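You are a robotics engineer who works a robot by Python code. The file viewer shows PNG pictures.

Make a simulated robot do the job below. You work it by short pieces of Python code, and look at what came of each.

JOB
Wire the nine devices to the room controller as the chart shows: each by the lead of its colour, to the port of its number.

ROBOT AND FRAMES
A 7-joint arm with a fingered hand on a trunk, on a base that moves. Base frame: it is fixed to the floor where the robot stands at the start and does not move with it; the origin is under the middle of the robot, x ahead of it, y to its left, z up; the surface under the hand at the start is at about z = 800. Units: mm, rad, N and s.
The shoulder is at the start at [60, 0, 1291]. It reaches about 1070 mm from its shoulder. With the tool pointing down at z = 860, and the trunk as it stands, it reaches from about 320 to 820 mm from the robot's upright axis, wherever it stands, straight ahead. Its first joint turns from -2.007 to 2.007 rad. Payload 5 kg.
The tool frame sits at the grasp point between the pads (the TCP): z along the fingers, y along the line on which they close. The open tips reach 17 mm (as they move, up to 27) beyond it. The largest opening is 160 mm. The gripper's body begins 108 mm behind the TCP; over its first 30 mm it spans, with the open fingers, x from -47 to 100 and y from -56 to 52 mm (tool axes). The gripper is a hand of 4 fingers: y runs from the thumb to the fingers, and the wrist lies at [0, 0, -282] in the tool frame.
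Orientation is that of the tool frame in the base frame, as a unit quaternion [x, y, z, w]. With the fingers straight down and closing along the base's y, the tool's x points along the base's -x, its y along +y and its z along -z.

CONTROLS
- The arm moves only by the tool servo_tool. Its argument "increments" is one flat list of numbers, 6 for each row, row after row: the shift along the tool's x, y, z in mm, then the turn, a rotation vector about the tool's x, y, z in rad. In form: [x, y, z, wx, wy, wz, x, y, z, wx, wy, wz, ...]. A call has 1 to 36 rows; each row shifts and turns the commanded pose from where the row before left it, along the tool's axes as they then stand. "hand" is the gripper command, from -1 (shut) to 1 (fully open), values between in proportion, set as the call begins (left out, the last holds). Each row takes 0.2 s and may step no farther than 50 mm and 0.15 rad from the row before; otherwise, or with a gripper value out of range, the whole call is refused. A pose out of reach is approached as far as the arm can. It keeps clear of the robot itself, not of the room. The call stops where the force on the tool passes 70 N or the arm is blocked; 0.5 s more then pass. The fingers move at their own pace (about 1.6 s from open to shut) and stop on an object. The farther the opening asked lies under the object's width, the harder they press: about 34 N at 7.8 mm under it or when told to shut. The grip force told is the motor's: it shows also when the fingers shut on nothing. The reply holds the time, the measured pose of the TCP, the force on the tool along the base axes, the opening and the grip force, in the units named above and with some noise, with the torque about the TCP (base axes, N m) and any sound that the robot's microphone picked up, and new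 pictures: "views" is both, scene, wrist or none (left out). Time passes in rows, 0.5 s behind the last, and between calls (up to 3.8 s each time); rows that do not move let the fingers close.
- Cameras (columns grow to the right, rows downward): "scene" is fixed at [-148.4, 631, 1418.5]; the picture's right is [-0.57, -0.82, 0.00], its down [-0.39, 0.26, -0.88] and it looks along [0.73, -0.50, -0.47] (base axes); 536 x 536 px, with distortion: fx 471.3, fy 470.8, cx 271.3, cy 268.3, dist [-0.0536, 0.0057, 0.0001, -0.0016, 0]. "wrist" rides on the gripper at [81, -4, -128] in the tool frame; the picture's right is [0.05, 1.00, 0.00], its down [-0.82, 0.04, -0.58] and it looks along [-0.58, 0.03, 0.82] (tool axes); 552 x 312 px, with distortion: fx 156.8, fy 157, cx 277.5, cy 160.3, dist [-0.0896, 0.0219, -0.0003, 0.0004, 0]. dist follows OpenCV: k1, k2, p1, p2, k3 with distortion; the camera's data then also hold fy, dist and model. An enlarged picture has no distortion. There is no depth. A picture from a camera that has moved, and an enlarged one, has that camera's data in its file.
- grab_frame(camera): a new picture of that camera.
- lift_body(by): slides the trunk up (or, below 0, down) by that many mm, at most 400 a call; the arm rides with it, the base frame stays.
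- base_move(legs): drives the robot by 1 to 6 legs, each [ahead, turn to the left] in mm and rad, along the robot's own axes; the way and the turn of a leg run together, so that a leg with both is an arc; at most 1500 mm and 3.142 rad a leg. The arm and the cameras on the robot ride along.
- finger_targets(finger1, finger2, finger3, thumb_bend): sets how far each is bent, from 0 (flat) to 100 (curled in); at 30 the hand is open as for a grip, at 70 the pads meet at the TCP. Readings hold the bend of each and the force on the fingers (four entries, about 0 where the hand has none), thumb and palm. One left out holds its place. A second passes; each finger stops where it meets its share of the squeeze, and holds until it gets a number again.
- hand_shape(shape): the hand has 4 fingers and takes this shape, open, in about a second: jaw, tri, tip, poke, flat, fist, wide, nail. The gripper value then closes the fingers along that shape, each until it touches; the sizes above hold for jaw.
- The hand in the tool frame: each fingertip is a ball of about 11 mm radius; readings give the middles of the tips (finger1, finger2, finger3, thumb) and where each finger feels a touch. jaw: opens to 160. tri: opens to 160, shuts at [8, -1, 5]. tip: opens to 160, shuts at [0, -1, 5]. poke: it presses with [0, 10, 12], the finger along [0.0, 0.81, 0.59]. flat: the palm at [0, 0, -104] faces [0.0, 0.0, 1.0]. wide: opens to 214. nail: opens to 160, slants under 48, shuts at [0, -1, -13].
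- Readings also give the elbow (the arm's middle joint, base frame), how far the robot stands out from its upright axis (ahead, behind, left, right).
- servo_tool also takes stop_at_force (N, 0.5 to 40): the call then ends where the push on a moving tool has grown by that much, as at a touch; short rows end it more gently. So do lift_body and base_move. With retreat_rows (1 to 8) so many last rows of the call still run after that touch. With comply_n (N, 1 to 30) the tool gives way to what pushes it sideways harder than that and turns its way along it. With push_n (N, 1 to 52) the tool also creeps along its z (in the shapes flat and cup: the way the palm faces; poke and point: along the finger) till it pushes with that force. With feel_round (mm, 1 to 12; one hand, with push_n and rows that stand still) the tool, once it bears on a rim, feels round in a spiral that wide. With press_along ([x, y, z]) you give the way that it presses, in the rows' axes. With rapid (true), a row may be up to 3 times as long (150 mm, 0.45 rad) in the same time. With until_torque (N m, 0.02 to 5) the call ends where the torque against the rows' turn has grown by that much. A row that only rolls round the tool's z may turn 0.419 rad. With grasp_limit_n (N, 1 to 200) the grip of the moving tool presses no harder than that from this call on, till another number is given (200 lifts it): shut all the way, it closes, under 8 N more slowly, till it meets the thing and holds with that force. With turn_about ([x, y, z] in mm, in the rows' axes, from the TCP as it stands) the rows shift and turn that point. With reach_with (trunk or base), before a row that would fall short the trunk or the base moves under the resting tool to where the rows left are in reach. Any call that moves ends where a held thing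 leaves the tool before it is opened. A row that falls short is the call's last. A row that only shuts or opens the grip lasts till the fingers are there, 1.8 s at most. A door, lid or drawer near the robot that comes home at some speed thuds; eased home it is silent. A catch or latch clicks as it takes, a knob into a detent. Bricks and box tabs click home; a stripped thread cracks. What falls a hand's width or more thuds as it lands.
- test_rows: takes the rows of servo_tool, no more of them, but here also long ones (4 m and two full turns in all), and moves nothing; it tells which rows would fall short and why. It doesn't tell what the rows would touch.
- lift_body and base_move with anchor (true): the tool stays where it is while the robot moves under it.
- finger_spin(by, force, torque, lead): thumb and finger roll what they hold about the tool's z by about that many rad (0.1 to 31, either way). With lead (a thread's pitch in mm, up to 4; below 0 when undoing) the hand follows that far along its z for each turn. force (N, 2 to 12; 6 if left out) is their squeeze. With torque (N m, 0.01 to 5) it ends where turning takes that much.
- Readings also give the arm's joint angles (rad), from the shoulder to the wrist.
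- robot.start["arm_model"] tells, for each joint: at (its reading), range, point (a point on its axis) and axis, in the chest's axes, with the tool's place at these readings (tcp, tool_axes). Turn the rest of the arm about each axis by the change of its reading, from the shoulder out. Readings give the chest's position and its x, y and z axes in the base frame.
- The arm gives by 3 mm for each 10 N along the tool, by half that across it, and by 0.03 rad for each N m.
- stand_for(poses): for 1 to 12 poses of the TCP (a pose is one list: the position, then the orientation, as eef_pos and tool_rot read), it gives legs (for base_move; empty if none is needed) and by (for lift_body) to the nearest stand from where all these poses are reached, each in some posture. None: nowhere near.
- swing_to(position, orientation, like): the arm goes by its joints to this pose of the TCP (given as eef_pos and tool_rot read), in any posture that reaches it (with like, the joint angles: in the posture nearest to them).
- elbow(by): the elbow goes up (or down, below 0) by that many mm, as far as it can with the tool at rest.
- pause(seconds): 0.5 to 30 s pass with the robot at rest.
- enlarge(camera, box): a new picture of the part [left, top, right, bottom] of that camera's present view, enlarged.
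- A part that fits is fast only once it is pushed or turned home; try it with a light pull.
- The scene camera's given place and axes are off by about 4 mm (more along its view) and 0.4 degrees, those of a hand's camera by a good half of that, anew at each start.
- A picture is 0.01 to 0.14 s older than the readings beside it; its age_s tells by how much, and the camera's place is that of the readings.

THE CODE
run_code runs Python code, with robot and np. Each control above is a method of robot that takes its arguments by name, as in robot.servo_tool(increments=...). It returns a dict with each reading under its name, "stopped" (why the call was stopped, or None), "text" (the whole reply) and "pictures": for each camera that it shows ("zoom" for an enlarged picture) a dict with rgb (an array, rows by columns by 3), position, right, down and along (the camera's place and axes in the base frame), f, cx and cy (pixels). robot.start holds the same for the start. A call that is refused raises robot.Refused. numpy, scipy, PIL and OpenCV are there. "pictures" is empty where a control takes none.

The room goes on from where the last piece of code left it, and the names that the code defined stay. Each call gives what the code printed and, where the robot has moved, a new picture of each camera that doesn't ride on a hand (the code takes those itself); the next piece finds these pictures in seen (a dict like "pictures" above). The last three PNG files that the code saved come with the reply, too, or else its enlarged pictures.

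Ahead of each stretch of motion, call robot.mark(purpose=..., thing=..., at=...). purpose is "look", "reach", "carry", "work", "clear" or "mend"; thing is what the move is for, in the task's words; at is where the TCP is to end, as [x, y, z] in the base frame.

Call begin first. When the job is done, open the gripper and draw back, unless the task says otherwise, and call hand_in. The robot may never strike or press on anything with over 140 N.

Request:
begin()

```text
The code runs in /workdir/runs/start0.
time: 0.0
eef_pos: [505.5, -373.7, 1186.2]
tool_rot: [0.0, 1.0, 0.0, 0.0]
contact_force: [0.3, 0.2, 0.4]
moment: [-0.04, 0.03, -0.02]
gripper_width: 160.0
grip_force: 0.2
shape: jaw
bend: [30.0, 30.0, 30.0, 30.0]
finger forces: [0.1, 0.0, 0.0, 0.0, 0.0, 0.0]
fingertips: [[30.0, 89.3, 7.2], [0.0, 90.1, 6.7], [-30.4, 90.3, 6.6], [0.4, -92.4, 3.5]]
joint angles: [0.883, 0.494, 0.251, 1.569, -0.494, 1.29, -2.531]
elbow: [202.6, -162.9, 1612.6]
trunk travel left (down, up): [-900.0, 90.0]
robot x, y, heading: [-0.2, 3.0, 0.002]
stands out: [572.0, 302.0, 345.0, 482.0]
chest position: [0.5, 0.8, 1291.0]
chest axes: [[1.0, 0.0, 0.0], [0.0, 1.0, 0.0001], [0.0, -0.0001, 1.0]]
at 0 s; pictures: scene
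```

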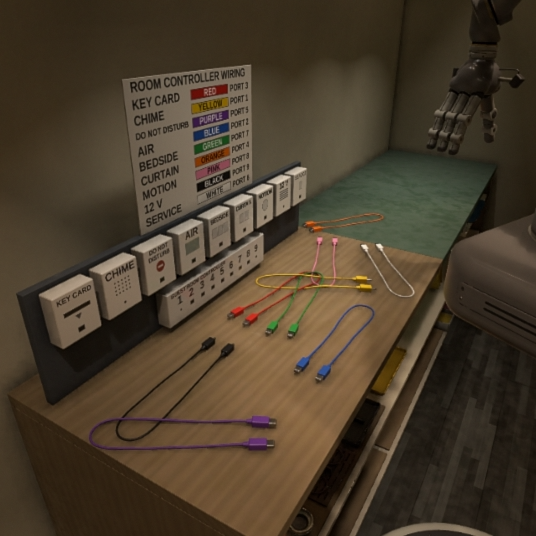

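```python
import numpy as np, cv2
from PIL import Image
print(robot.start.keys())
for k,v in robot.start.items():
    if k not in('pictures','text'): print(k,v)
p=robot.start['pictures']['scene']
print({k:v for k,v in p.items() if k!='rgb'})
r=robot.enlarge(camera='scene',box=[110,55,270,235])
print(r['text'])
print({k:v for k,v in r['pictures']['zoom'].items() if k!='rgb'}, r['pictures']['zoom']['rgb'].shape)
r=robot.enlarge(camera='scene',box=[20,220,190,390])
r=robot.enlarge(camera='scene',box=[150,150,330,330])
```

```text
dict_keys(['stopped', 'text', 'time', 'eef_pos', 'tool_rot', 'contact_force', 'moment', 'gripper_width', 'grip_force', 'shape', 'bend', 'finger forces', 'fingertips', 'joint angles', 'elbow', 'trunk travel left (down, up)', 'robot x, y, heading', 'stands out', 'chest position', 'chest axes', 'pictures', 'arm_model'])
stopped None
time 0.0
eef_pos [505.5, -373.7, 1186.2]
tool_rot [0.0, 1.0, 0.0, 0.0]
contact_force [0.3, 0.2, 0.4]
moment [-0.04, 0.03, -0.02]
gripper_width 160.0
grip_force 0.2
shape jaw
bend [30.0, 30.0, 30.0, 30.0]
finger forces [0.1, 0.0, 0.0, 0.0, 0.0, 0.0]
fingertips [[30.0, 89.3, 7.2], [0.0, 90.1, 6.7], [-30.4, 90.3, 6.6], [0.4, -92.4, 3.5]]
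joint angles [0.883, 0.494, 0.251, 1.569, -0.494, 1.29, -2.531]
elbow [202.6, -162.9, 1612.6]
trunk travel left (down, up) [-900.0, 90.0]
robot x, y, heading [-0.2, 3.0, 0.002]
stands out [572.0, 302.0, 345.0, 482.0]
chest position [0.5, 0.8, 1291.0]
chest axes [[1.0, 0.0, 0.0], [0.0, 1.0, 0.0001], [0.0, -0.0001, 1.0]]
arm_model {'at': [0.88349, 0.49445, 0.2515, 1.56853, -0.49323, 1.29032, -2.53055], 'range': [[-1.95477, 1.95477], [-0.31416, 2.70526], [-2.56563, 2.56563], [0.03491, 2.56563], [-2.86234, 2.86234], [-2.86234, 2.86234], [-3.00197, 3.00197]], 'point': [[59.9, 0.1, -99.9], [59.9, 0.1, 0.1], [94.9, -42.5, 102.2], [205.4, -161.6, 322.5], [309.6, -239.2, 299.7], [505.8, -373.4, 177.4], [505.8, -373.4, 107.4]], 'axis': [[0.0, -0.0001, -1.0], [0.7729, 0.6345, 0.0], [0.3011, -0.3667, 0.8803], [0.6096, 0.7838, 0.1181], [0.734, -0.5019, -0.4576], [0.7093, 0.4967, -0.5002], [0.0001, -0.0001, -1.0]], 'slides': [False, False, False, False, False, False, False], 'tcp': [505.8, -373.4, -104.3], 'tool_axes': [[-1.0, 0.0001, -0.0001], [0.0001, 1.0, -0.0001], [0.0001, -0.0001, -1.0]]}
{'position': array([-148.4,  631. , 1418.5]), 'right': array([-0.5656, -0.8247,  0.    ]), 'down': array([-0.386 ,  0.2648, -0.8837]), 'along': array([ 0.7287, -0.4998, -0.4681]), 'f': 471.3, 'cx': 271.3, 'cy': 268.3, 'fy': 470.8, 'dist': array([-0.0536,  0.0057,  0.0001, -0.0016,  0.    ]), 'model': 'radial', 'age_s': 0.047}
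2.92 times; it has an f, cx and cy of its own
{'position': array([-148.4,  631. , 1418.5]), 'right': array([-0.5656, -0.8247,  0.    ]), 'down': array([-0.386 ,  0.2648, -0.8837]), 'along': array([ 0.7287, -0.4998, -0.4681]), 'f': 1374.7, 'cx': 508.4, 'cy': 633.1, 'age_s': 0.047} (536, 536, 3)
at 0 s; pictures: 002_zoom.png, 003_zoom.png, 004_zoom.png
```

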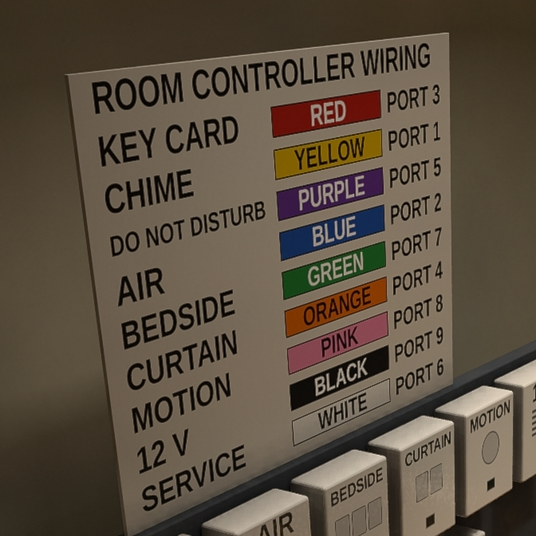

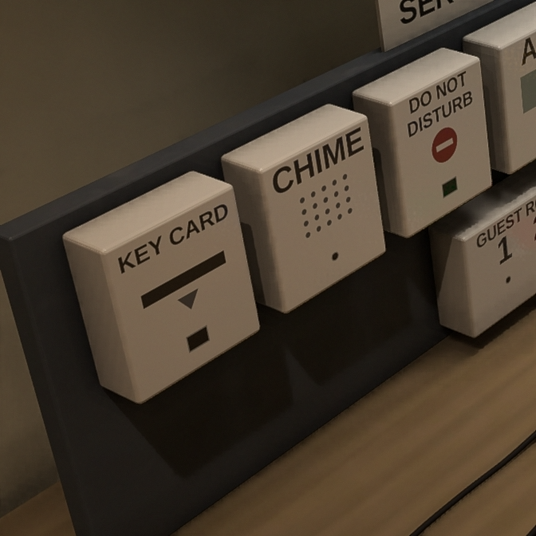

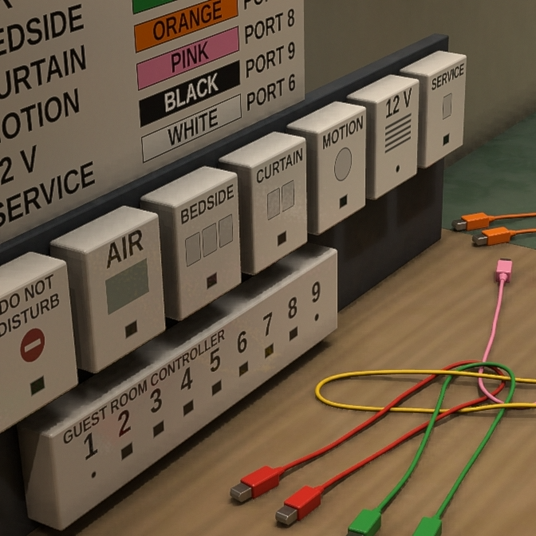

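```python
r=robot.enlarge(camera='scene',box=[70,310,300,500])
r=robot.enlarge(camera='scene',box=[215,240,395,400])
r=robot.enlarge(camera='scene',box=[290,190,430,310])
```

```text
at 0 s; pictures: 005_zoom.png, 006_zoom.png, 007_zoom.png
```

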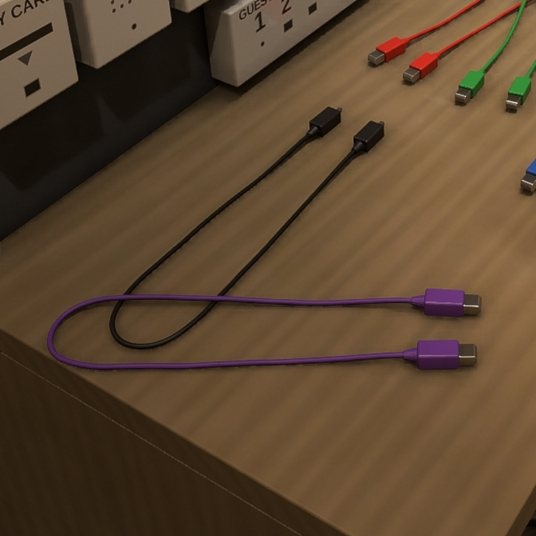

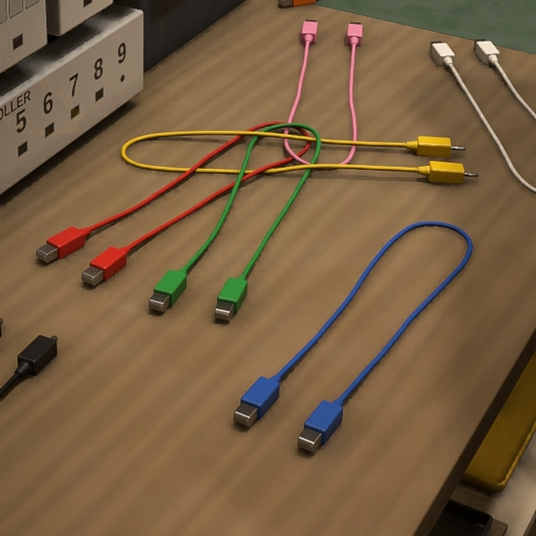

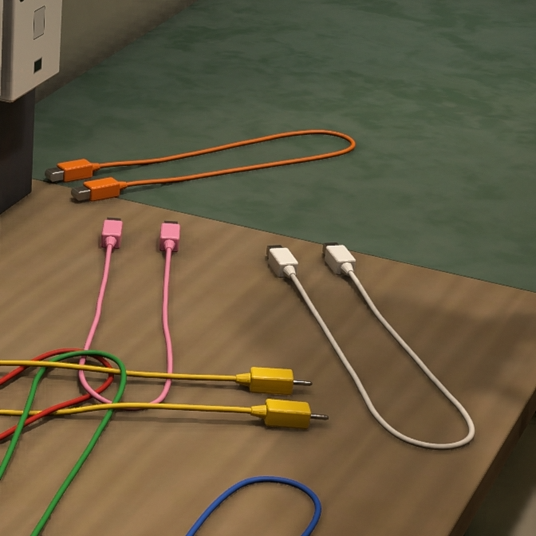

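```python
r=robot.grab_frame(camera='wrist')
pw=r['pictures']['wrist']; print({k:v for k,v in pw.items() if k!='rgb'})
Image.fromarray(pw['rgb']).resize((1104,624)).save('w.png')
r=robot.enlarge(camera='scene',box=[220,390,300,470]); Image.fromarray(r['pictures']['zoom']['rgb']).save('a.png')
r=robot.enlarge(camera='scene',box=[175,315,255,395]); Image.fromarray(r['pictures']['zoom']['rgb']).save('b.png')
```

```text
{'position': array([ 424.6, -379.5, 1314.2]), 'right': array([-5.010e-02,  9.988e-01,  3.000e-04]), 'down': array([0.8147, 0.0407, 0.5785]), 'along': array([ 0.5777,  0.0292, -0.8157]), 'f': 156.8, 'cx': 277.5, 'cy': 160.3, 'fy': 157.0, 'dist': array([-0.0896,  0.0219, -0.0003,  0.0004,  0.    ]), 'model': 'radial', 'age_s': 0.032}
at 0 s; pictures: w.png, a.png, b.png
```

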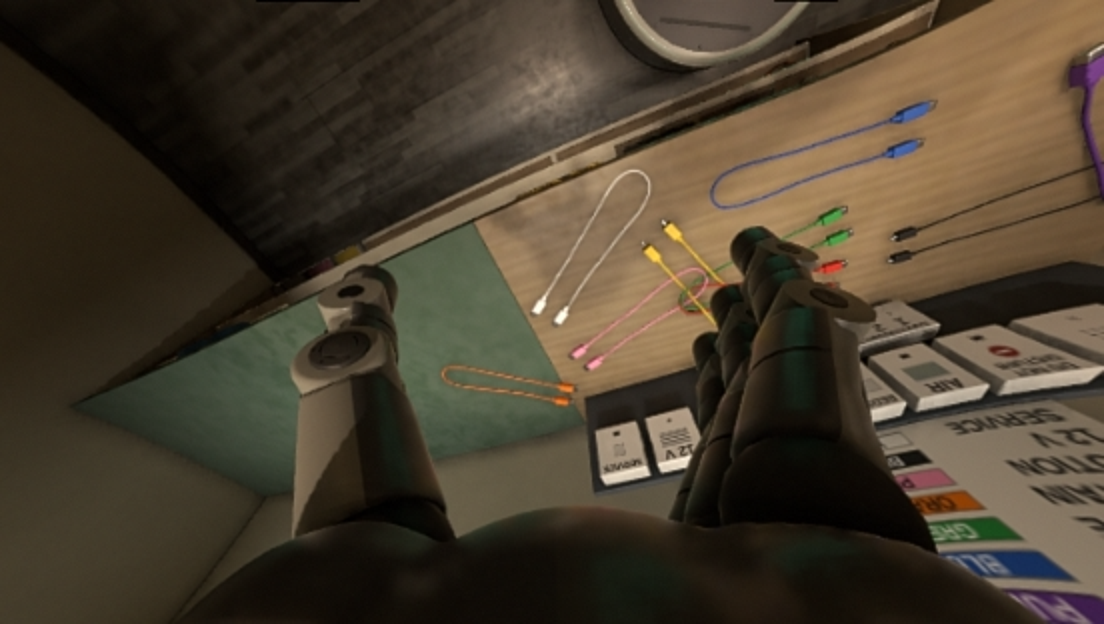

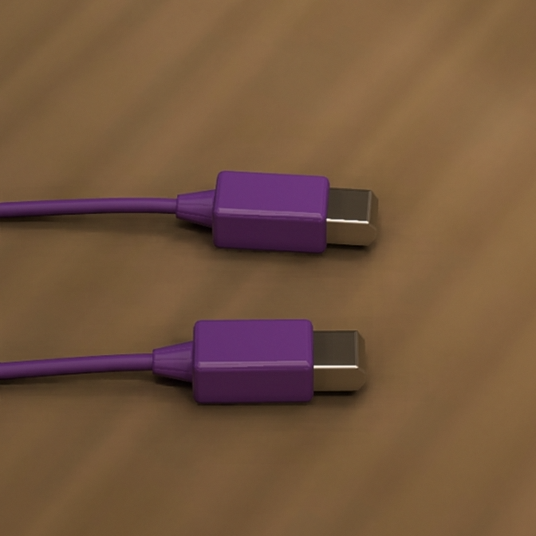

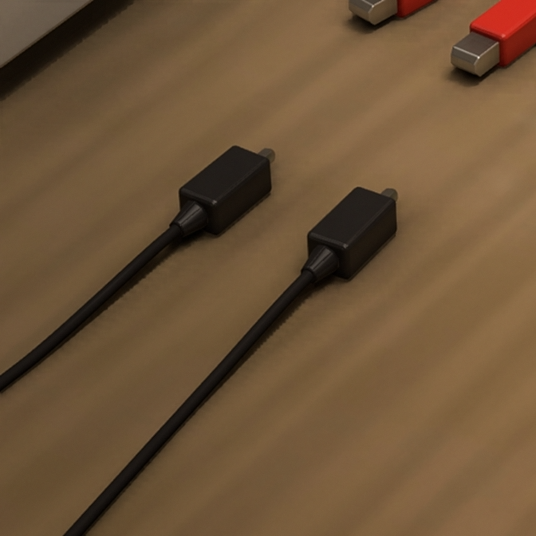

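```python
from scipy.spatial.transform import Rotation as Rot
from scipy.optimize import least_squares
np.set_printoptions(precision=2,suppress=True,linewidth=160)
def camR(p): 
    R=np.array([p['right'],p['down'],p['along']],float)
    U,S,Vt=np.linalg.svd(R); return U@Vt
def K_(p): return np.array([[p['f'],0,p['cx']],[0,p.get('fy',p['f']),p['cy']],[0,0,1.]])
def ray(p,uv):
    uv=np.array(uv,float).reshape(-1,1,2)
    d=np.array(p.get('dist',np.zeros(5)),float)
    n=cv2.undistortPointsIter(uv,K_(p),d,None,None,(3,50,1e-9)).reshape(-1,2)
    v=np.c_[n,np.ones(len(n))]@camR(p)
    v/=np.linalg.norm(v,axis=1,keepdims=True)
    return v[0] if len(v)==1 else v
def proj(p,X):
    X=np.array(X,float).reshape(-1,3)
    c=(X-p['position'])@camR(p).T
    d=np.array(p.get('dist',np.zeros(5)),float)
    uv,_=cv2.projectPoints(c,np.zeros(3),np.zeros(3),K_(p),d)
    uv=uv.reshape(-1,2)
    return uv[0] if len(uv)==1 else uv
def onz(p,uv,z):
    v=ray(p,uv); o=np.array(p['position'],float)
    return o+v*((z-o[2])/v[...,2])[...,None] if v.ndim>1 else o+v*(z-o[2])/v[2]
def onplane(p,uv,P0,n):
    v=ray(p,uv); o=np.array(p['position'],float)
    t=((np.array(P0)-o)@n)/(v@n)
    return o+v*t[:,None] if v.ndim>1 else o+v*t
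def tri(obs):
    A=np.zeros((3,3));b=np.zeros(3)
    for p,uv in obs:
        v=ray(p,uv);M=np.eye(3)-np.outer(v,v);A+=M;b+=M@p['position']
    X=np.linalg.solve(A,b)
    return X,[np.linalg.norm(np.cross(X-p['position'],ray(p,uv))) for p,uv in obs]
SC=robot.start['pictures']['scene']
def zoom(cam,box): return robot.enlarge(camera=cam,box=[float(b) for b in box])['pictures']['zoom']
def zoom_at(cam,P,X,half):
    u,v=proj(P,X); H,W=P['rgb'].shape[:2]
    return zoom(cam,[u-half,v-half,u+half,v+half])
def grid(img,step=50,scale=1):
    im=np.ascontiguousarray(img.copy())
    if scale!=1: im=cv2.resize(im,None,fx=scale,fy=scale,interpolation=cv2.INTER_CUBIC)
    for x in range(0,img.shape[1],step):
        X=int((x+.5)*scale); cv2.line(im,(X,0),(X,8),(0,255,255),1); cv2.putText(im,str(x),(X+2,18),0,0.35,(0,255,255),1)
    for y in range(0,img.shape[0],step):
        Y=int((y+.5)*scale); cv2.line(im,(0,Y),(8,Y),(0,255,255),1); cv2.putText(im,str(y),(10,Y+4),0,0.35,(0,255,255),1)
    return im
def save(im,n): Image.fromarray(im).save(n)
zs=[zoom('wrist',b) for b in ([260,130,400,260],[370,130,552,240],[380,30,552,150])]
for i,z in enumerate(zs): print(z['rgb'].shape,z['f']); save(z['rgb'],f'w{i}.png')
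```

```text
(315, 552, 3) 353.1
(315, 552, 3) 408.5
(315, 552, 3) 375.6
at 0 s; pictures: w0.png, w1.png, w2.png
```

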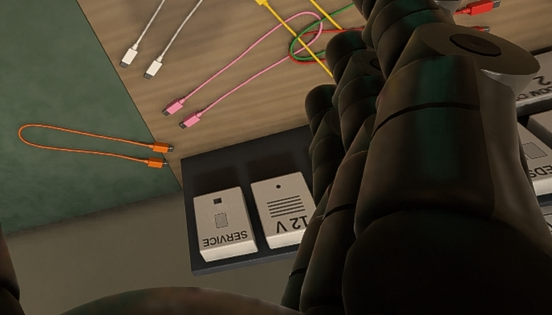

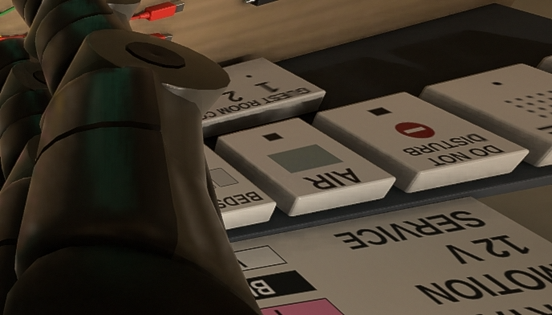

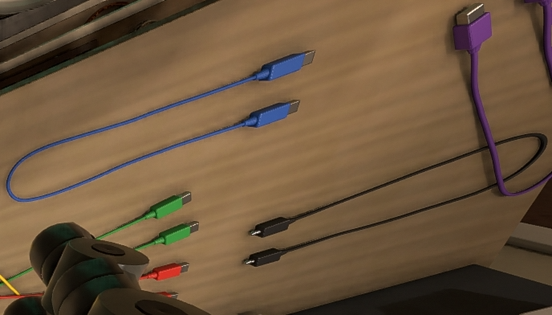

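```python
Z={}
for n,b in dict(A=[40,262,130,352],B=[110,225,200,315],C=[165,235,255,325],D=[200,185,290,275],E=[235,155,325,245]).items():
    Z[n]=zoom('scene',b)
print(Z['A']['f'])
save(np.hstack([grid(Z['A']['rgb']),grid(Z['B']['rgb'])]),'a.png')
save(np.hstack([grid(Z['C']['rgb']),grid(Z['D']['rgb'])]),'b.png')
save(grid(Z['E']['rgb']),'c.png')
```

```text
2735.7
at 0 s; pictures: a.png, b.png, c.png
```

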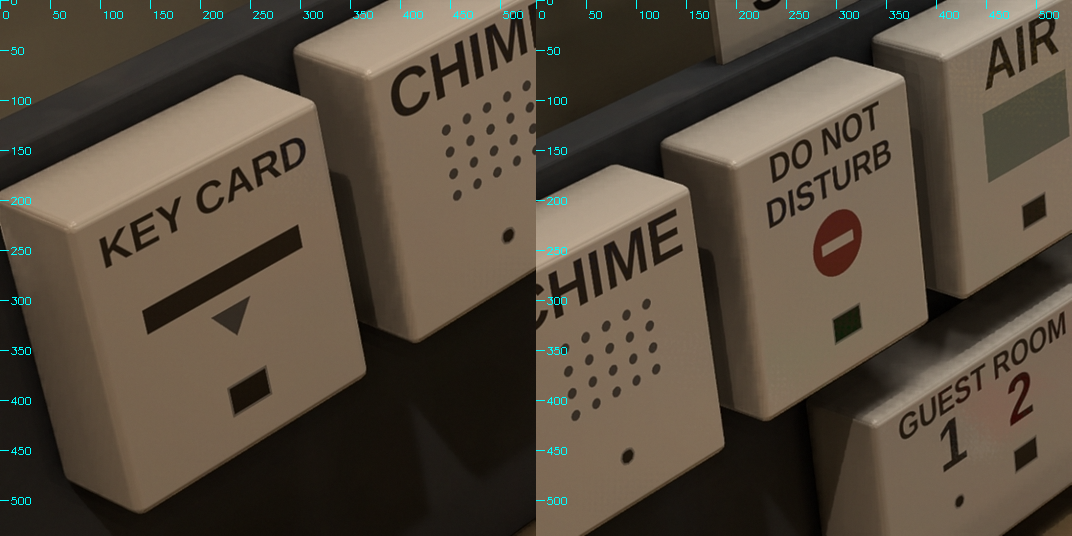

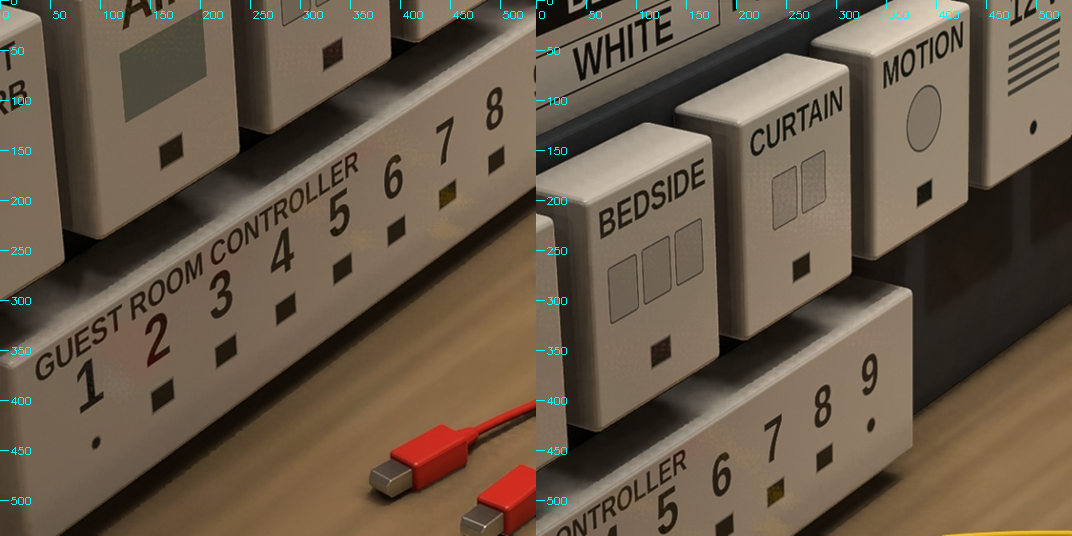

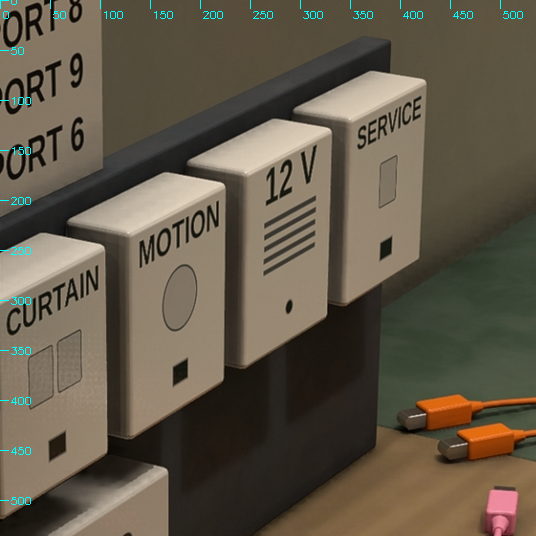

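```python
def blob(p,uv,r=25,thr=None):
    g=p['rgb'].astype(float).mean(2)
    u,v=int(uv[0]),int(uv[1]); x0=max(u-r,0);y0=max(v-r,0)
    s=g[y0:v+r+1,x0:u+r+1]
    bg=np.percentile(s,70); dk=g[v-1:v+2,u-1:u+2].mean()
    t=(bg+dk)/2
    n,l=cv2.connectedComponents((s<t).astype(np.uint8))
    m=l==l[v-y0,u-x0]
    m2=cv2.dilate(m.astype(np.uint8),np.ones((3,3),np.uint8))>0
    w=np.clip((bg-s)/(bg-dk)*1.3-0.15,0,1)*m2
    yy,xx=np.mgrid[:s.shape[0],:s.shape[1]]
    return np.array([(w*xx).sum()/w.sum()+x0,(w*yy).sum()/w.sum()+y0])
sobs={'KEY':('A',(249,391),32),'CHIME':('A',(508,236),15),'DND':('B',(311,324),28),'AIR':('B',(498,211),26),'BED':('D',(125,352),24),'CURT':('D',(265,267),22),'MOT':('E',(180,371),22),'12V':('E',(289,307),14),'SERV':('E',(386,248),18),
'p1':('C',(96,442),14),'p2':('C',(162,395),25),'p3':('C',(226,351),25),'p4':('C',(286,308),23),'p5':('C',(342,268),22),'p6':('C',(396,231),22),'p7':('C',(447,193),20),'p8':('C',(496,159),20),'p9':('D',(335,425),12)}
SO={k:(Z[a],blob(Z[a],uv,r)) for k,(a,uv,r) in sobs.items()}
for k in SO: print(k,SO[k][1])
W={}
for n,b in dict(A=[285,190,375,241],B=[430,145,520,196],C=[470,135,552,186],D=[425,45,515,96],E=[255,140,345,191],F=[385,92,475,143]).items():
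    W[n]=zoom('wrist',b)
save(np.vstack([np.hstack([grid(W[a]['rgb']),grid(W[b]['rgb'])]) for a,b in('AB','CD','EF')]),'a.png')
```

```text
KEY [249.26 390.86]
CHIME [507.84 235.22]
DND [310.83 323.37]
AIR [497.74 210.74]
BED [124.37 351.49]
CURT [264.79 266.81]
MOT [179.86 371.72]
12V [288.64 306.26]
SERV [385.45 247.94]
p1 [ 95.68 442.42]
p2 [162.25 395.18]
p3 [225.58 350.65]
p4 [285.27 308.36]
p5 [341.97 268.29]
p6 [395.89 230.34]
p7 [447.13 194.07]
p8 [495.88 159.81]
p9 [334.57 424.66]
at 0 s; pictures: a.png
```

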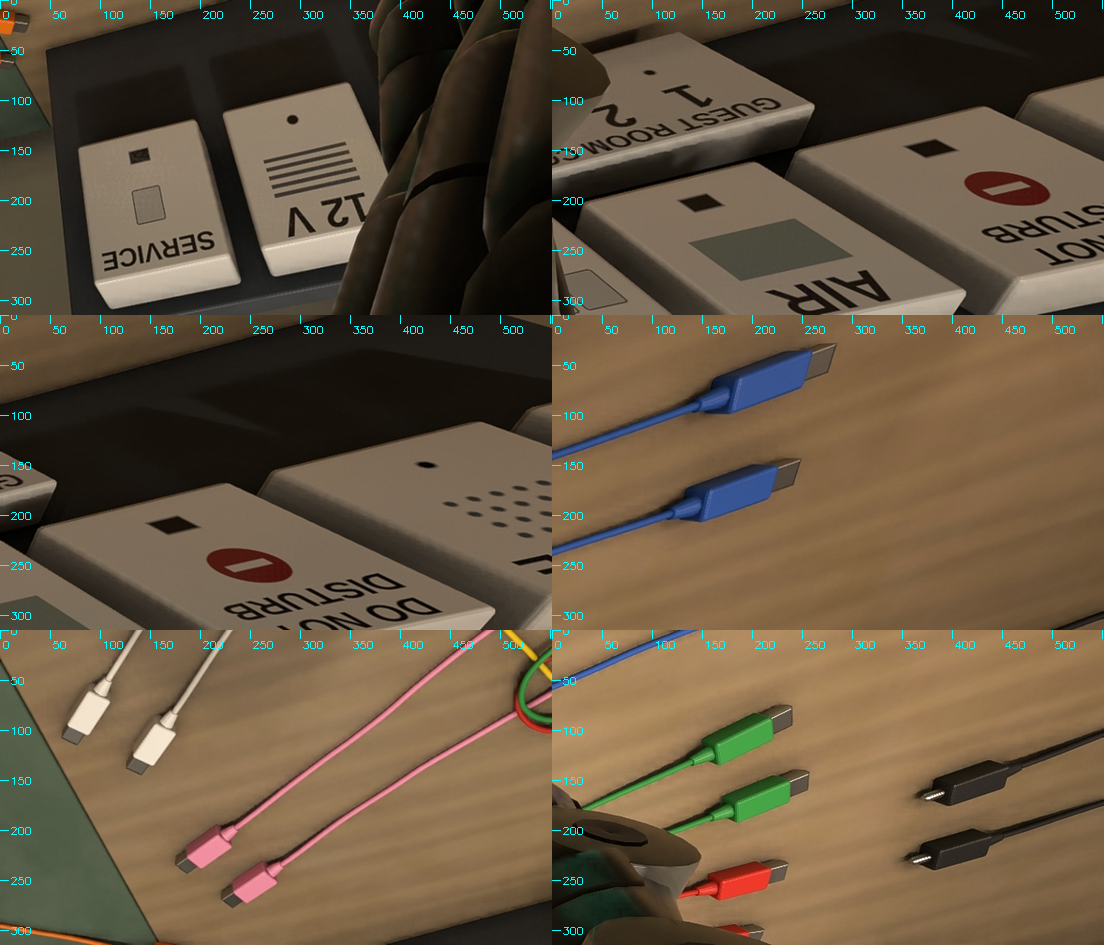

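```python
wobs={'SERV':('A',(139,155),18),'12V':('A',(292,119),12),'p1':('B',(98,72),12),'AIR':('B',(149,203),30),'DND':('B',(378,148),34),'CHIME':('C',(427,150),18)}
WO={k:(W[a],blob(W[a],uv,r)) for k,(a,uv,r) in wobs.items()}
T={}
for k in WO:
    T[k],e=tri([SO[k],WO[k]]); print(k,T[k],np.array(e))
d=T['SERV']-T['CHIME']; print(np.linalg.norm(d)/7, np.degrees(np.arctan2(d[1],d[0])))
# table features
for uv in [(10,395),(277,536),(444,258),(302,228),(497,165),(388,150)]:
    print(uv,onz(SC,uv,800))
```

```text
SERV [ 955.78 -231.09  936.14] [5.58 5.58]
12V [ 910.2  -135.96  937.3 ] [5.08 5.08]
p1 [707.2  293.13 840.7 ] [2.39 2.39]
AIR [730.66 241.87 941.12] [3.02 3.02]
DND [686.27 335.82 941.85] [2.55 2.55]
CHIME [642.04 429.6  942.36] [2.17 2.17]
104.48904143137553 -64.59832129289919
(10, 395) [671.86 664.09 800.  ]
(277, 536) [166.2 405.4 800. ]
(444, 258) [ 579.73 -486.6   800.  ]
(302, 228) [ 994.24 -277.33  800.  ]
(497, 165) [ 1082.49 -1562.44   800.  ]
(388, 150) [ 1586.   -1324.91   800.  ]
at 0 s; pictures: none, as the robot has not moved
```

```python
TH=np.radians(25.3)
def setframe(th):
    global TH,EA,EU,EZ,RP
    TH=th; EA=np.array([np.cos(th),np.sin(th),0]); EU=np.array([-np.sin(th),np.cos(th),0]); EZ=np.array([0,0,1.]); RP=np.array([EA,EU,EZ])
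setframe(TH)
def toP(X): return np.array(X,float)@RP.T
def toB(P): return np.array(P,float)@RP
def tiles(x0,y0,x1,y1,s=110):
    out=[]
    for y in np.arange(y0,y1,s-14):
        for x in np.arange(x0,x1,s-14):
            out.append(zoom('scene',[min(x,536-s),min(y,536-s),min(x,536-s)+s,min(y,536-s)+s]))
    return out
def topmap(ps,arange=(300,830),urange=(-900,400),z=803,res=1.0,fix=lambda p:p):
    A,U=np.meshgrid(np.arange(arange[1],arange[0],-res),np.arange(urange[1],urange[0],-res),indexing='ij')
    X=toB(np.stack([A,U,np.full_like(A,z,dtype=float)],-1).reshape(-1,3))
    out=np.zeros(A.shape+(3,),np.uint8); best=np.full(A.shape,-1e9)
    for p in ps:
        p=fix(p)
        c=(X-p['position'])@camR(p).T
        u=(c[:,0]/c[:,2]*p['f']+p['cx']).reshape(A.shape).astype(np.float32); v=(c[:,1]/c[:,2]*p['f']+p['cy']).reshape(A.shape).astype(np.float32)
        H,Wd=p['rgb'].shape[:2]
        m=np.minimum(np.minimum(u,Wd-1-u),np.minimum(v,H-1-v)); m[c[:,2].reshape(A.shape)<=0]=-1
        im=cv2.remap(p['rgb'],u,v,cv2.INTER_LINEAR)
        k=(m>0)&(m>best); out[k]=im[k]; best[k]=m[k]
    out=np.clip(out.astype(float)*1.4,0,255).astype(np.uint8)
    st=50 if res>0.4 else 10
    for a in range(int(np.ceil(arange[0]/st)*st),int(arange[1]),st):
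        y=int(round((arange[1]-a)/res)); cv2.line(out,(0,y),(10,y),(0,255,255),1); cv2.putText(out,str(a),(12,y+4),0,0.35,(0,255,255),1)
    for u in range(int(np.ceil(urange[0]/st)*st),int(urange[1]),st):
        x=int(round((urange[1]-u)/res)); cv2.line(out,(x,0),(x,10),(0,255,255),1); cv2.putText(out,str(u),(x-12,22),0,0.35,(0,255,255),1)
    return out
TL0=tiles(0,190,450,500)
save(topmap(TL0),'a.png')
for k in T: print(k,toP(T[k]))
for k in SO: print(k,toP(onplane(*SO[k],toB([764,0,0]),EA)))
```

```text
SERV [ 765.34 -617.39  936.14]
12V [ 764.79 -511.9   937.3 ]
p1 [764.64 -37.21 840.7 ]
AIR [763.94 -93.58 941.12]
DND [763.96  10.33 941.85]
CHIME [764.05 114.01 942.36]
KEY [764.   217.49 941.07]
CHIME [764.   113.06 939.67]
DND [764.     8.89 938.61]
AIR [764.   -95.58 937.28]
BED [ 764.   -200.38  935.83]
CURT [ 764.   -305.12  934.52]
MOT [ 764.   -410.31  932.92]
12V [ 764.   -515.48  931.51]
SERV [ 764.   -620.69  930.14]
p1 [764.   -38.17 838.04]
p2 [764.   -78.2  837.62]
p3 [ 764.   -118.48  837.01]
p4 [ 764.   -158.6   836.55]
p5 [ 764.   -198.79  836.05]
p6 [ 764.   -239.05  835.47]
p7 [ 764.   -279.31  834.99]
p8 [ 764.   -319.55  834.38]
p9 [ 764.   -360.02  833.84]
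at 0 s; pictures: a.png
```

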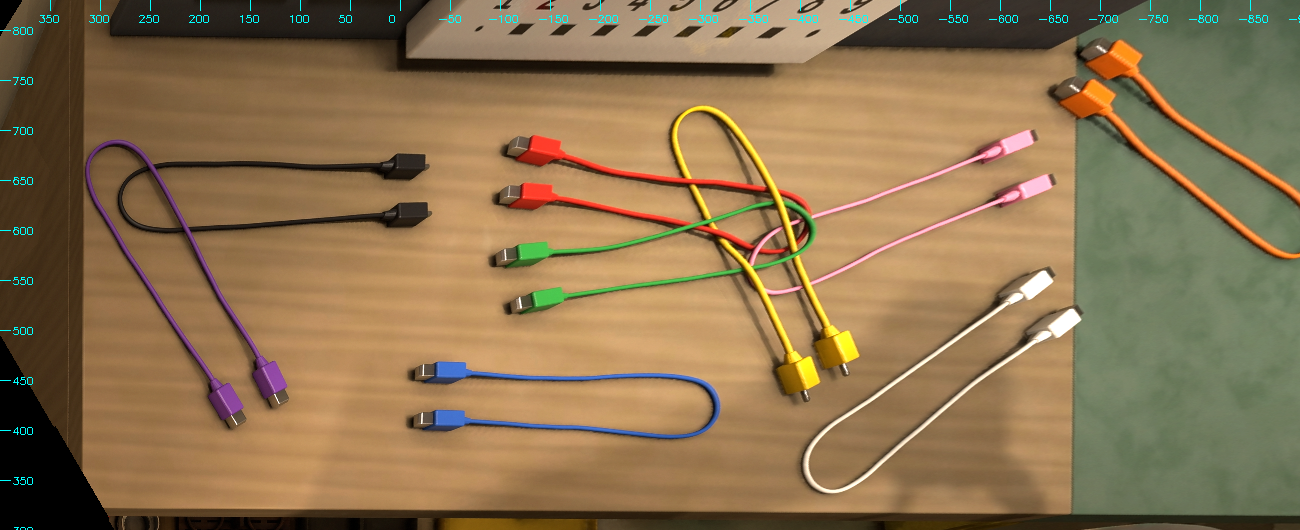

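```python
DEV=['KEY','CHIME','DND','AIR','BED','CURT','MOT','12V','SERV']
def portP(k,g):
    th,ad,zd,ud,pd,ac,zc,uc,pc=g
    if k in DEV: return np.array([ad,ud-(DEV.index(k)-4)*pd,zd])
    return np.array([ac,uc-(int(k[1])-5)*pc,zc])
def portB(k,g):
    P=portP(k,g); c,s=np.cos(g[0]),np.sin(g[0]); return np.array([c*P[0]-s*P[1],s*P[0]+c*P[1],P[2]])
def adj(p,d):
    R=camR(p); q=dict(p); q['position']=np.array(p['position'],float)+d[:3]@R
    R2=Rot.from_rotvec(d[3:]).as_matrix().T@R
    q['right'],q['down'],q['along']=R2; return q
def res(x):
    ds,dw,g=x[:6],x[6:12],x[12:]
    r=[ds[:3]/[4,4,6],ds[3:]/0.007,dw[:3]/[2.4,2.4,3.6],dw[3:]/0.0042]
    for k,(p,uv) in SO.items(): r.append((proj(adj(p,ds),portB(k,g))-uv)/0.4)
    for k,(p,uv) in WO.items(): r.append((proj(adj(p,dw),portB(k,g))-uv)/0.6)
    return np.concatenate(r)
x0=np.r_[np.zeros(12),TH,764,940,-200,104,764,840,-200,40]
s=least_squares(res,x0,x_scale='jac'); 
cov=np.linalg.inv(s.jac.T@s.jac); sd=np.sqrt(np.diag(cov))
np.set_printoptions(precision=4)
print(s.x[:6],s.x[6:12]); print(s.x[12:],np.degrees(s.x[12])); print(sd[12:]); print(s.fun)
np.set_printoptions(precision=2)
DS,DW,G=s.x[:6],s.x[6:12],s.x[12:]
setframe(G[0])
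fs=lambda p:adj(p,DS)
fw=lambda p:adj(p,DW)
zb=zoom_at('scene',SC,toB([435,-40,805]),30); zp=zoom_at('scene',SC,toB([440,150,805]),30); zy=zoom_at('scene',SC,toB([470,-420,805]),25); zg=zoom_at('scene',SC,toB([550,-130,805]),30)
save(np.vstack([np.hstack([grid(zb['rgb']),grid(zp['rgb'])]),np.hstack([grid(zy['rgb']),grid(zg['rgb'])])]),'a.png')
```

```text
[-0.3705 -1.4197 -0.8589  0.0077  0.003  -0.0055] [-0.0349 -0.441   0.7199 -0.0001  0.0018  0.0005]
[   0.4375  761.0432  947.1921 -197.3683  103.6475  761.287   847.5734 -197.323    39.8375] 25.065952871170445
[0.0031 3.895  3.8572 2.5917 0.527  4.0377 4.1404 2.6148 0.2056]
[-0.0926 -0.3549 -0.1431  1.1067  0.4229 -0.7916 -0.0146 -0.1838  0.2    -0.0212  0.4203  0.1174  0.0582 -0.5961 -0.9536 -0.3145  0.5179  0.7141  0.7282
  0.6578  0.1375  0.3526  0.3696  0.435  -0.3403 -0.4171 -0.4464 -0.5462 -0.3035 -0.6355 -0.4867 -0.3683  0.1387 -0.0765 -0.232  -0.1749  0.1167  0.0569
  0.2318  0.1742  0.1555  0.0415  0.1861  0.3603  0.2841 -0.0272 -0.18    0.3321 -0.0998 -0.0072  0.1086 -0.0572  0.1381  0.5492 -0.068  -0.1745 -0.2754
 -0.1627  0.202  -0.0976]
at 0 s; pictures: a.png
```

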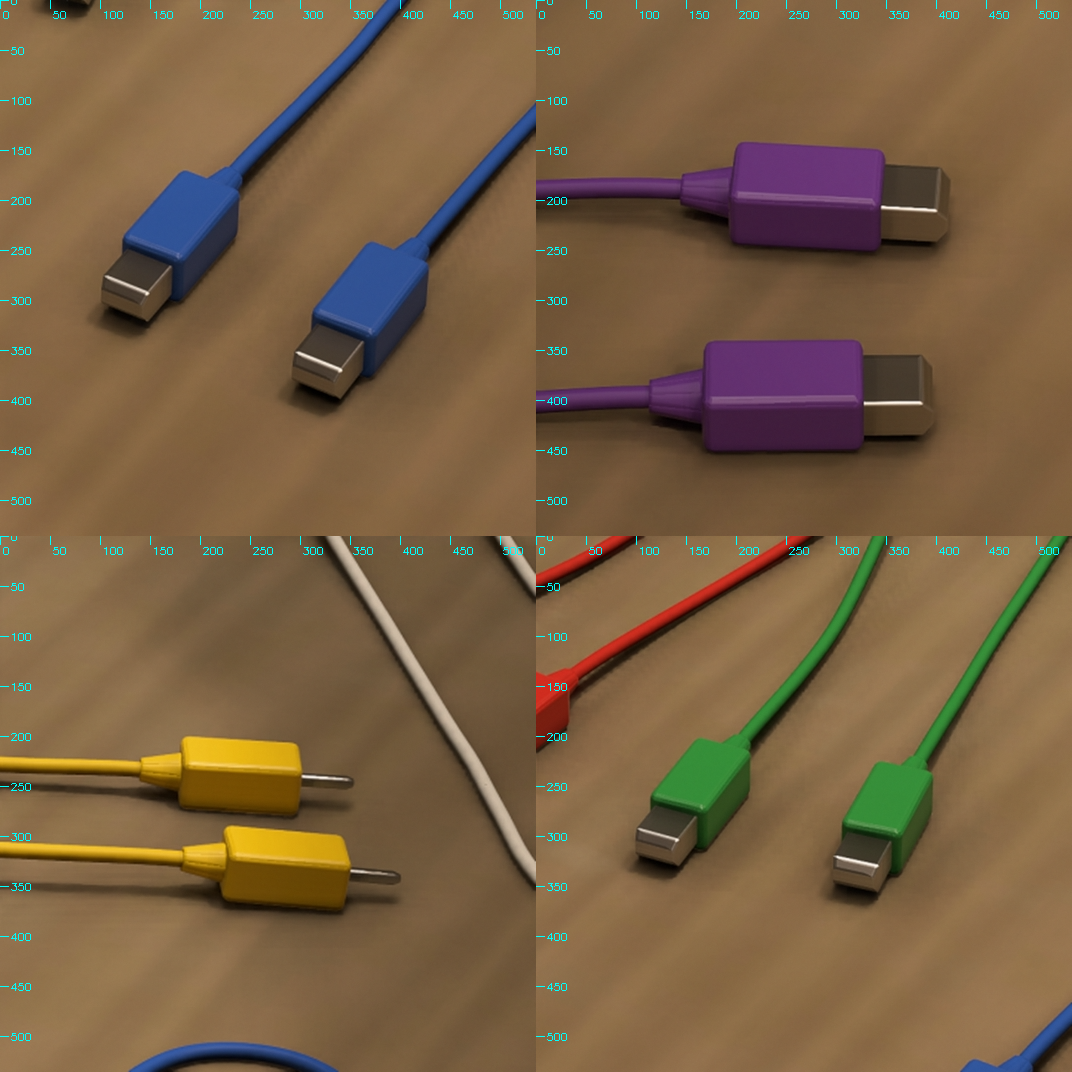

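```python
def res2(x):
    ds,dw=x[:6],x[6:12]; th,a,z,u=x[12:]
    return res(np.r_[ds,dw,th,a,z+100,u,104,a,z,u,40])
s=least_squares(res2,np.r_[DS,DW,TH,763,845,-198],x_scale='jac'); print(s.x[12:],s.cost)
DS,DW=s.x[:6],s.x[6:12]; th,a,z,u=s.x[12:]; G=np.array([th,a,z+100,u,104,a,z,u,40]); setframe(th)
HUE=dict(red=(0,7),orange=(12,6),yellow=(24,5),green=(60,18),blue=(110,12),purple=(145,14),pink=(174,7))
def cmask(rgb,col):
    h=cv2.cvtColor(cv2.GaussianBlur(rgb,(0,0),0.7),cv2.COLOR_RGB2HSV).astype(int); H,S,V=h[...,0],h[...,1],h[...,2]
    if col=='black': return (V<52)
    if col=='white': return (S<85)&(V>95)
    c,w=HUE[col]; dh=np.abs((H-c+90)%180-90)
    smin=dict(red=165,orange=190,yellow=190,green=70,blue=60,purple=70,pink=70)[col]
    return (dh<=w)&(S>smin)&(V>30)
def pinproj(p,X):
    c=(X-p['position'])@camR(p).T
    return np.c_[c[:,0]/c[:,2]*p['f']+p['cx'],c[:,1]/c[:,2]*p['f']+p['cy']]
from scipy.spatial import ConvexHull
def hull(uv): return uv[ConvexHull(uv).vertices]
def sdpoly(P,q):
    A=P;B=np.roll(P,-1,0);E=B-A
    D=q[:,None]-A[None]; t=np.clip((D*E).sum(2)/np.maximum((E*E).sum(1),1e-12),0,1)
    d=np.linalg.norm(D-t[...,None]*E,axis=2).min(1)
    ins=((E[None,:,0]*D[...,1]-E[None,:,1]*D[...,0])>=0).all(1)
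    return np.where(ins,-d,d)
SG=np.array([[i,j,k] for i in(-1,1) for j in(-1,1) for k in(-1,1)],float)
_sp=np.array([[i,j,k] for i in(0,1) for j in(0,1) for k in(0,1) if i+j+k],float); _sp/=np.linalg.norm(_sp,axis=1,keepdims=True)
def parts(dims,jack=False):
    L,Wd,H=dims; r=1.5
    body=np.concatenate([s*(np.array([L/2-r,Wd/2-r,H/2-r])+r*_sp) for s in SG])
    an=np.linspace(0,2*np.pi,12,endpoint=False); c=np.c_[np.zeros(12),np.cos(an),np.sin(an)]
    rel=np.r_[c*4.4+[-L/2,0,0],c*2.7+[-L/2-10,0,0]]
    if jack: nose=np.r_[c*1.9+[L/2,0,0],c*1.9+[L/2+13,0,0],[[L/2+14,0,0]]]
    else: nose=np.array([[x,y*5.8,z*h] for x,h in((L/2,4.8),(L/2+10.5,4.8),(L/2+13,2.5)) for y in(-1,1) for z in(-1,1)])
    return body,rel,nose
def contour(p,col,c0,R,dims):
    m=cmask(p['rgb'],col).astype(np.uint8)
    m=cv2.morphologyEx(m,cv2.MORPH_CLOSE,np.ones((3,3),np.uint8))
    cs,_=cv2.findContours(m,cv2.RETR_EXTERNAL,cv2.CHAIN_APPROX_NONE)
    cs=[c for c in cs if len(c)>40]
    q=np.concatenate(cs).reshape(-1,2).astype(float) if cs else np.zeros((0,2))
    H,Wd=m.shape
    return q[(q[:,0]>1)&(q[:,1]>1)&(q[:,0]<Wd-2)&(q[:,1]<H-2)]
def pl_res(p,q,c,R,dims,jack):
    b,r,n=[hull(pinproj(p,c+x@R.T)) for x in parts(dims,jack)]
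    sc=np.linalg.norm(c-p['position'])/p['f']
    return (np.minimum(sdpoly(b,q),sdpoly(r,q))+0.5)*sc
def pl_sel(p,q,c,R,dims,jack,tol):
    b,r,n=[hull(pinproj(p,c+x@R.T)) for x in parts(dims,jack)]
    sc=np.linalg.norm(c-p['position'])/p['f']
    db,dr,dn=sdpoly(b,q)*sc,sdpoly(r,q)*sc,sdpoly(n,q)*sc
    return q[(np.abs(db)<tol)&(dn>0.8)&(dr>0.8)]
def draw(p,c,R,dims,jack,im=None,col=(0,255,255)):
    im=np.ascontiguousarray(p['rgb'].copy()) if im is None else im
    for x in parts(dims,jack):
        cv2.polylines(im,[np.round(hull(pinproj(p,c+x@R.T))*16).astype(np.int32)],True,col,1,cv2.LINE_AA,4)
    return im
def Ryaw(y,pitch=0,roll=0): return Rot.from_euler('ZYX',[TH+y,pitch,roll]).as_matrix()
ZT=808.
def init(p,back,front,z):
    a=toP(onz(p,back,z)); b=toP(onz(p,front,z)); return np.r_[((a+b)/2)[:2],np.arctan2(b[1]-a[1],b[0]-a[0])]
items=[('blue',[(fs(zb))],init(fs(zb),(212,200),(148,268),ZT+7)),('blue',[fs(zb)],init(fs(zb),(400,268),(338,343),ZT+7)),
('purple',[fs(zp)],init(fs(zp),(195,193),(346,200),ZT+7)),('purple',[fs(zp)],init(fs(zp),(167,395),(327,395),ZT+7)),
('green',[fs(zg)],init(fs(zg),(188,225),(140,288),ZT+7)),('green',[fs(zg)],init(fs(zg),(370,250),(334,313),ZT+7))]
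for it in items: print(it[2])
wv={'blue':W['D'],'green':W['F']}
dims=np.array([30,17,14.]); X=np.array([it[2] for it in items]); zc=ZT+7
for tol,usew in((5,0),(3,0),(8,1),(4,1),(2,1),(1.2,1)):
    Q=[]
    for (col,ps,_),x in zip(items,X):
        ps=ps+([fw(wv[col])] if usew and col in wv else [])
        c=toB([x[0],x[1],zc]);R=Ryaw(x[2])
        Q.append([(p,pl_sel(p,contour(p,col,c,R,dims),c,R,dims,False,tol)[::2]) for p in ps])
    def f(v):
        d=v[:3];z=v[3] if usew else zc;XX=v[4:].reshape(-1,3)
        return np.concatenate([pl_res(p,q,toB([x[0],x[1],z]),Ryaw(x[2]),d,False) for x,qq in zip(XX,Q) for p,q in qq]+[[(v[3]-zc)*1e-3]])
    s=least_squares(f,np.r_[dims,zc,X.ravel()],loss='soft_l1',f_scale=0.5)
    dims=s.x[:3];zc=s.x[3];X=s.x[4:].reshape(-1,3); print(tol,dims,zc,np.std(s.fun))
ims=[]
for zz,idx in((fs(zb),(0,1)),(fs(zp),(2,3)),(fw(W['D']),(0,1)),(fw(W['F']),(4,5))):
    im=None
    for i in idx: im=draw(zz,toB([X[i,0],X[i,1],zc]),Ryaw(X[i,2]),dims,False,im)
    ims.append(im[:,:536])
save(np.vstack([np.hstack(ims[:2]),np.hstack(ims[2:])]),'a.png'); print(X)
```

```text
[   0.44  762.11  844.86 -197.32] 5.168053029121696
[453.78 -41.08   1.52]
[406.66 -40.78   1.53]
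[444.88 134.78  -2.66]
[423.04 178.45  -2.6 ]
[ 571.43 -121.64    1.69]
[ 525.69 -136.58    1.75]
5 [29.03 15.2  13.23] 815.0 0.5461125960402078
3 [29.   15.21 13.27] 815.0 0.3815307975001355
8 [29.92 14.75 13.98] 807.5775310708385 0.9335867101757185
4 [29.28 15.07 13.61] 807.3047872253879 0.7168771452570559
2 [29.17 15.39 13.36] 807.3007014753164 0.43670833781466567
1.2 [29.22 15.55 13.27] 807.2425168125184 0.3350536046180734
[[ 458.43  -49.96    1.54]
 [ 410.29  -48.8     1.56]
 [ 448.84  128.14   -2.67]
 [ 426.83  172.49   -2.59]
 [ 577.42 -131.79    1.67]
 [ 531.66 -147.11    1.76]]
at 0 s; pictures: a.png
```

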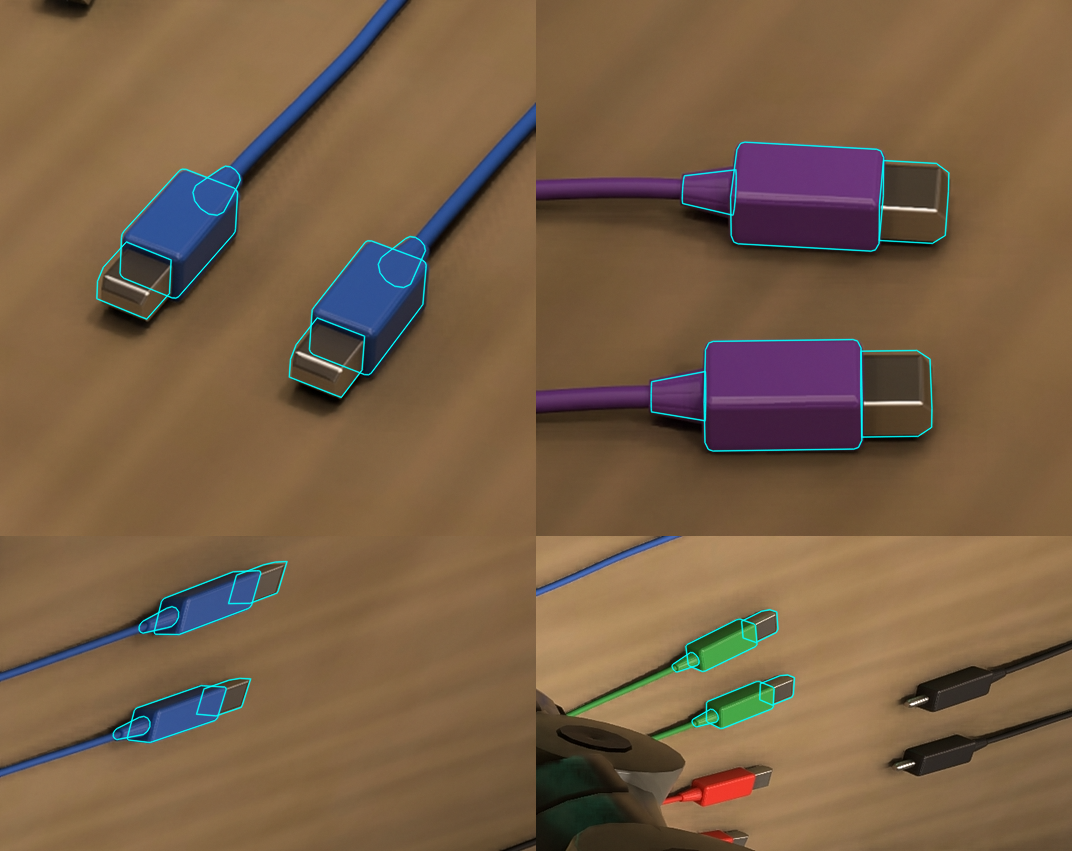

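```python
DIM=np.array([29.5,15.6,13.4])
robot.mark(purpose='reach',thing='plug of the first lead',at=[505.5,-373.7,1186.2])
r=robot.hand_shape(shape='tip'); print(r['text'])
z=zoom('scene',[400,30,536,166]); w=robot.grab_frame(camera='wrist')['pictures']['wrist']
save(z['rgb'],'a.png'); save(cv2.resize(w['rgb'],None,fx=2,fy=2),'b.png')
```

```text
time: 0.9
eef_pos: [505.5, -373.7, 1186.3]
tool_rot: [0.0, 1.0, 0.0, 0.0]
contact_force: [-0.8, -0.3, 0.6]
moment: [0.01, -0.02, 0.01]
gripper_width: 160.0
grip_force: 0.1
shape: tip
bend: [3.0, 30.0, 3.0, 25.0]
finger forces: [0.1, 0.1, 0.0, 0.0, 0.0, 0.0]
fingertips: [[29.7, 121.8, -13.3], [0.0, 90.1, 6.7], [-29.7, 122.1, -13.2], [0.2, -93.1, 4.2]]
joint angles: [0.883, 0.494, 0.251, 1.569, -0.494, 1.29, -2.531]
elbow: [202.6, -162.9, 1612.6]
trunk travel left (down, up): [-900.0, 90.0]
robot x, y, heading: [-0.2, 3.0, 0.002]
stands out: [572.0, 302.0, 345.0, 482.0]
chest position: [0.5, 0.8, 1291.0]
chest axes: [[1.0, 0.0, -0.0001], [0.0, 1.0, 0.0001], [0.0001, -0.0001, 1.0]]
at 1 s; pictures: scene, a.png, b.png
```

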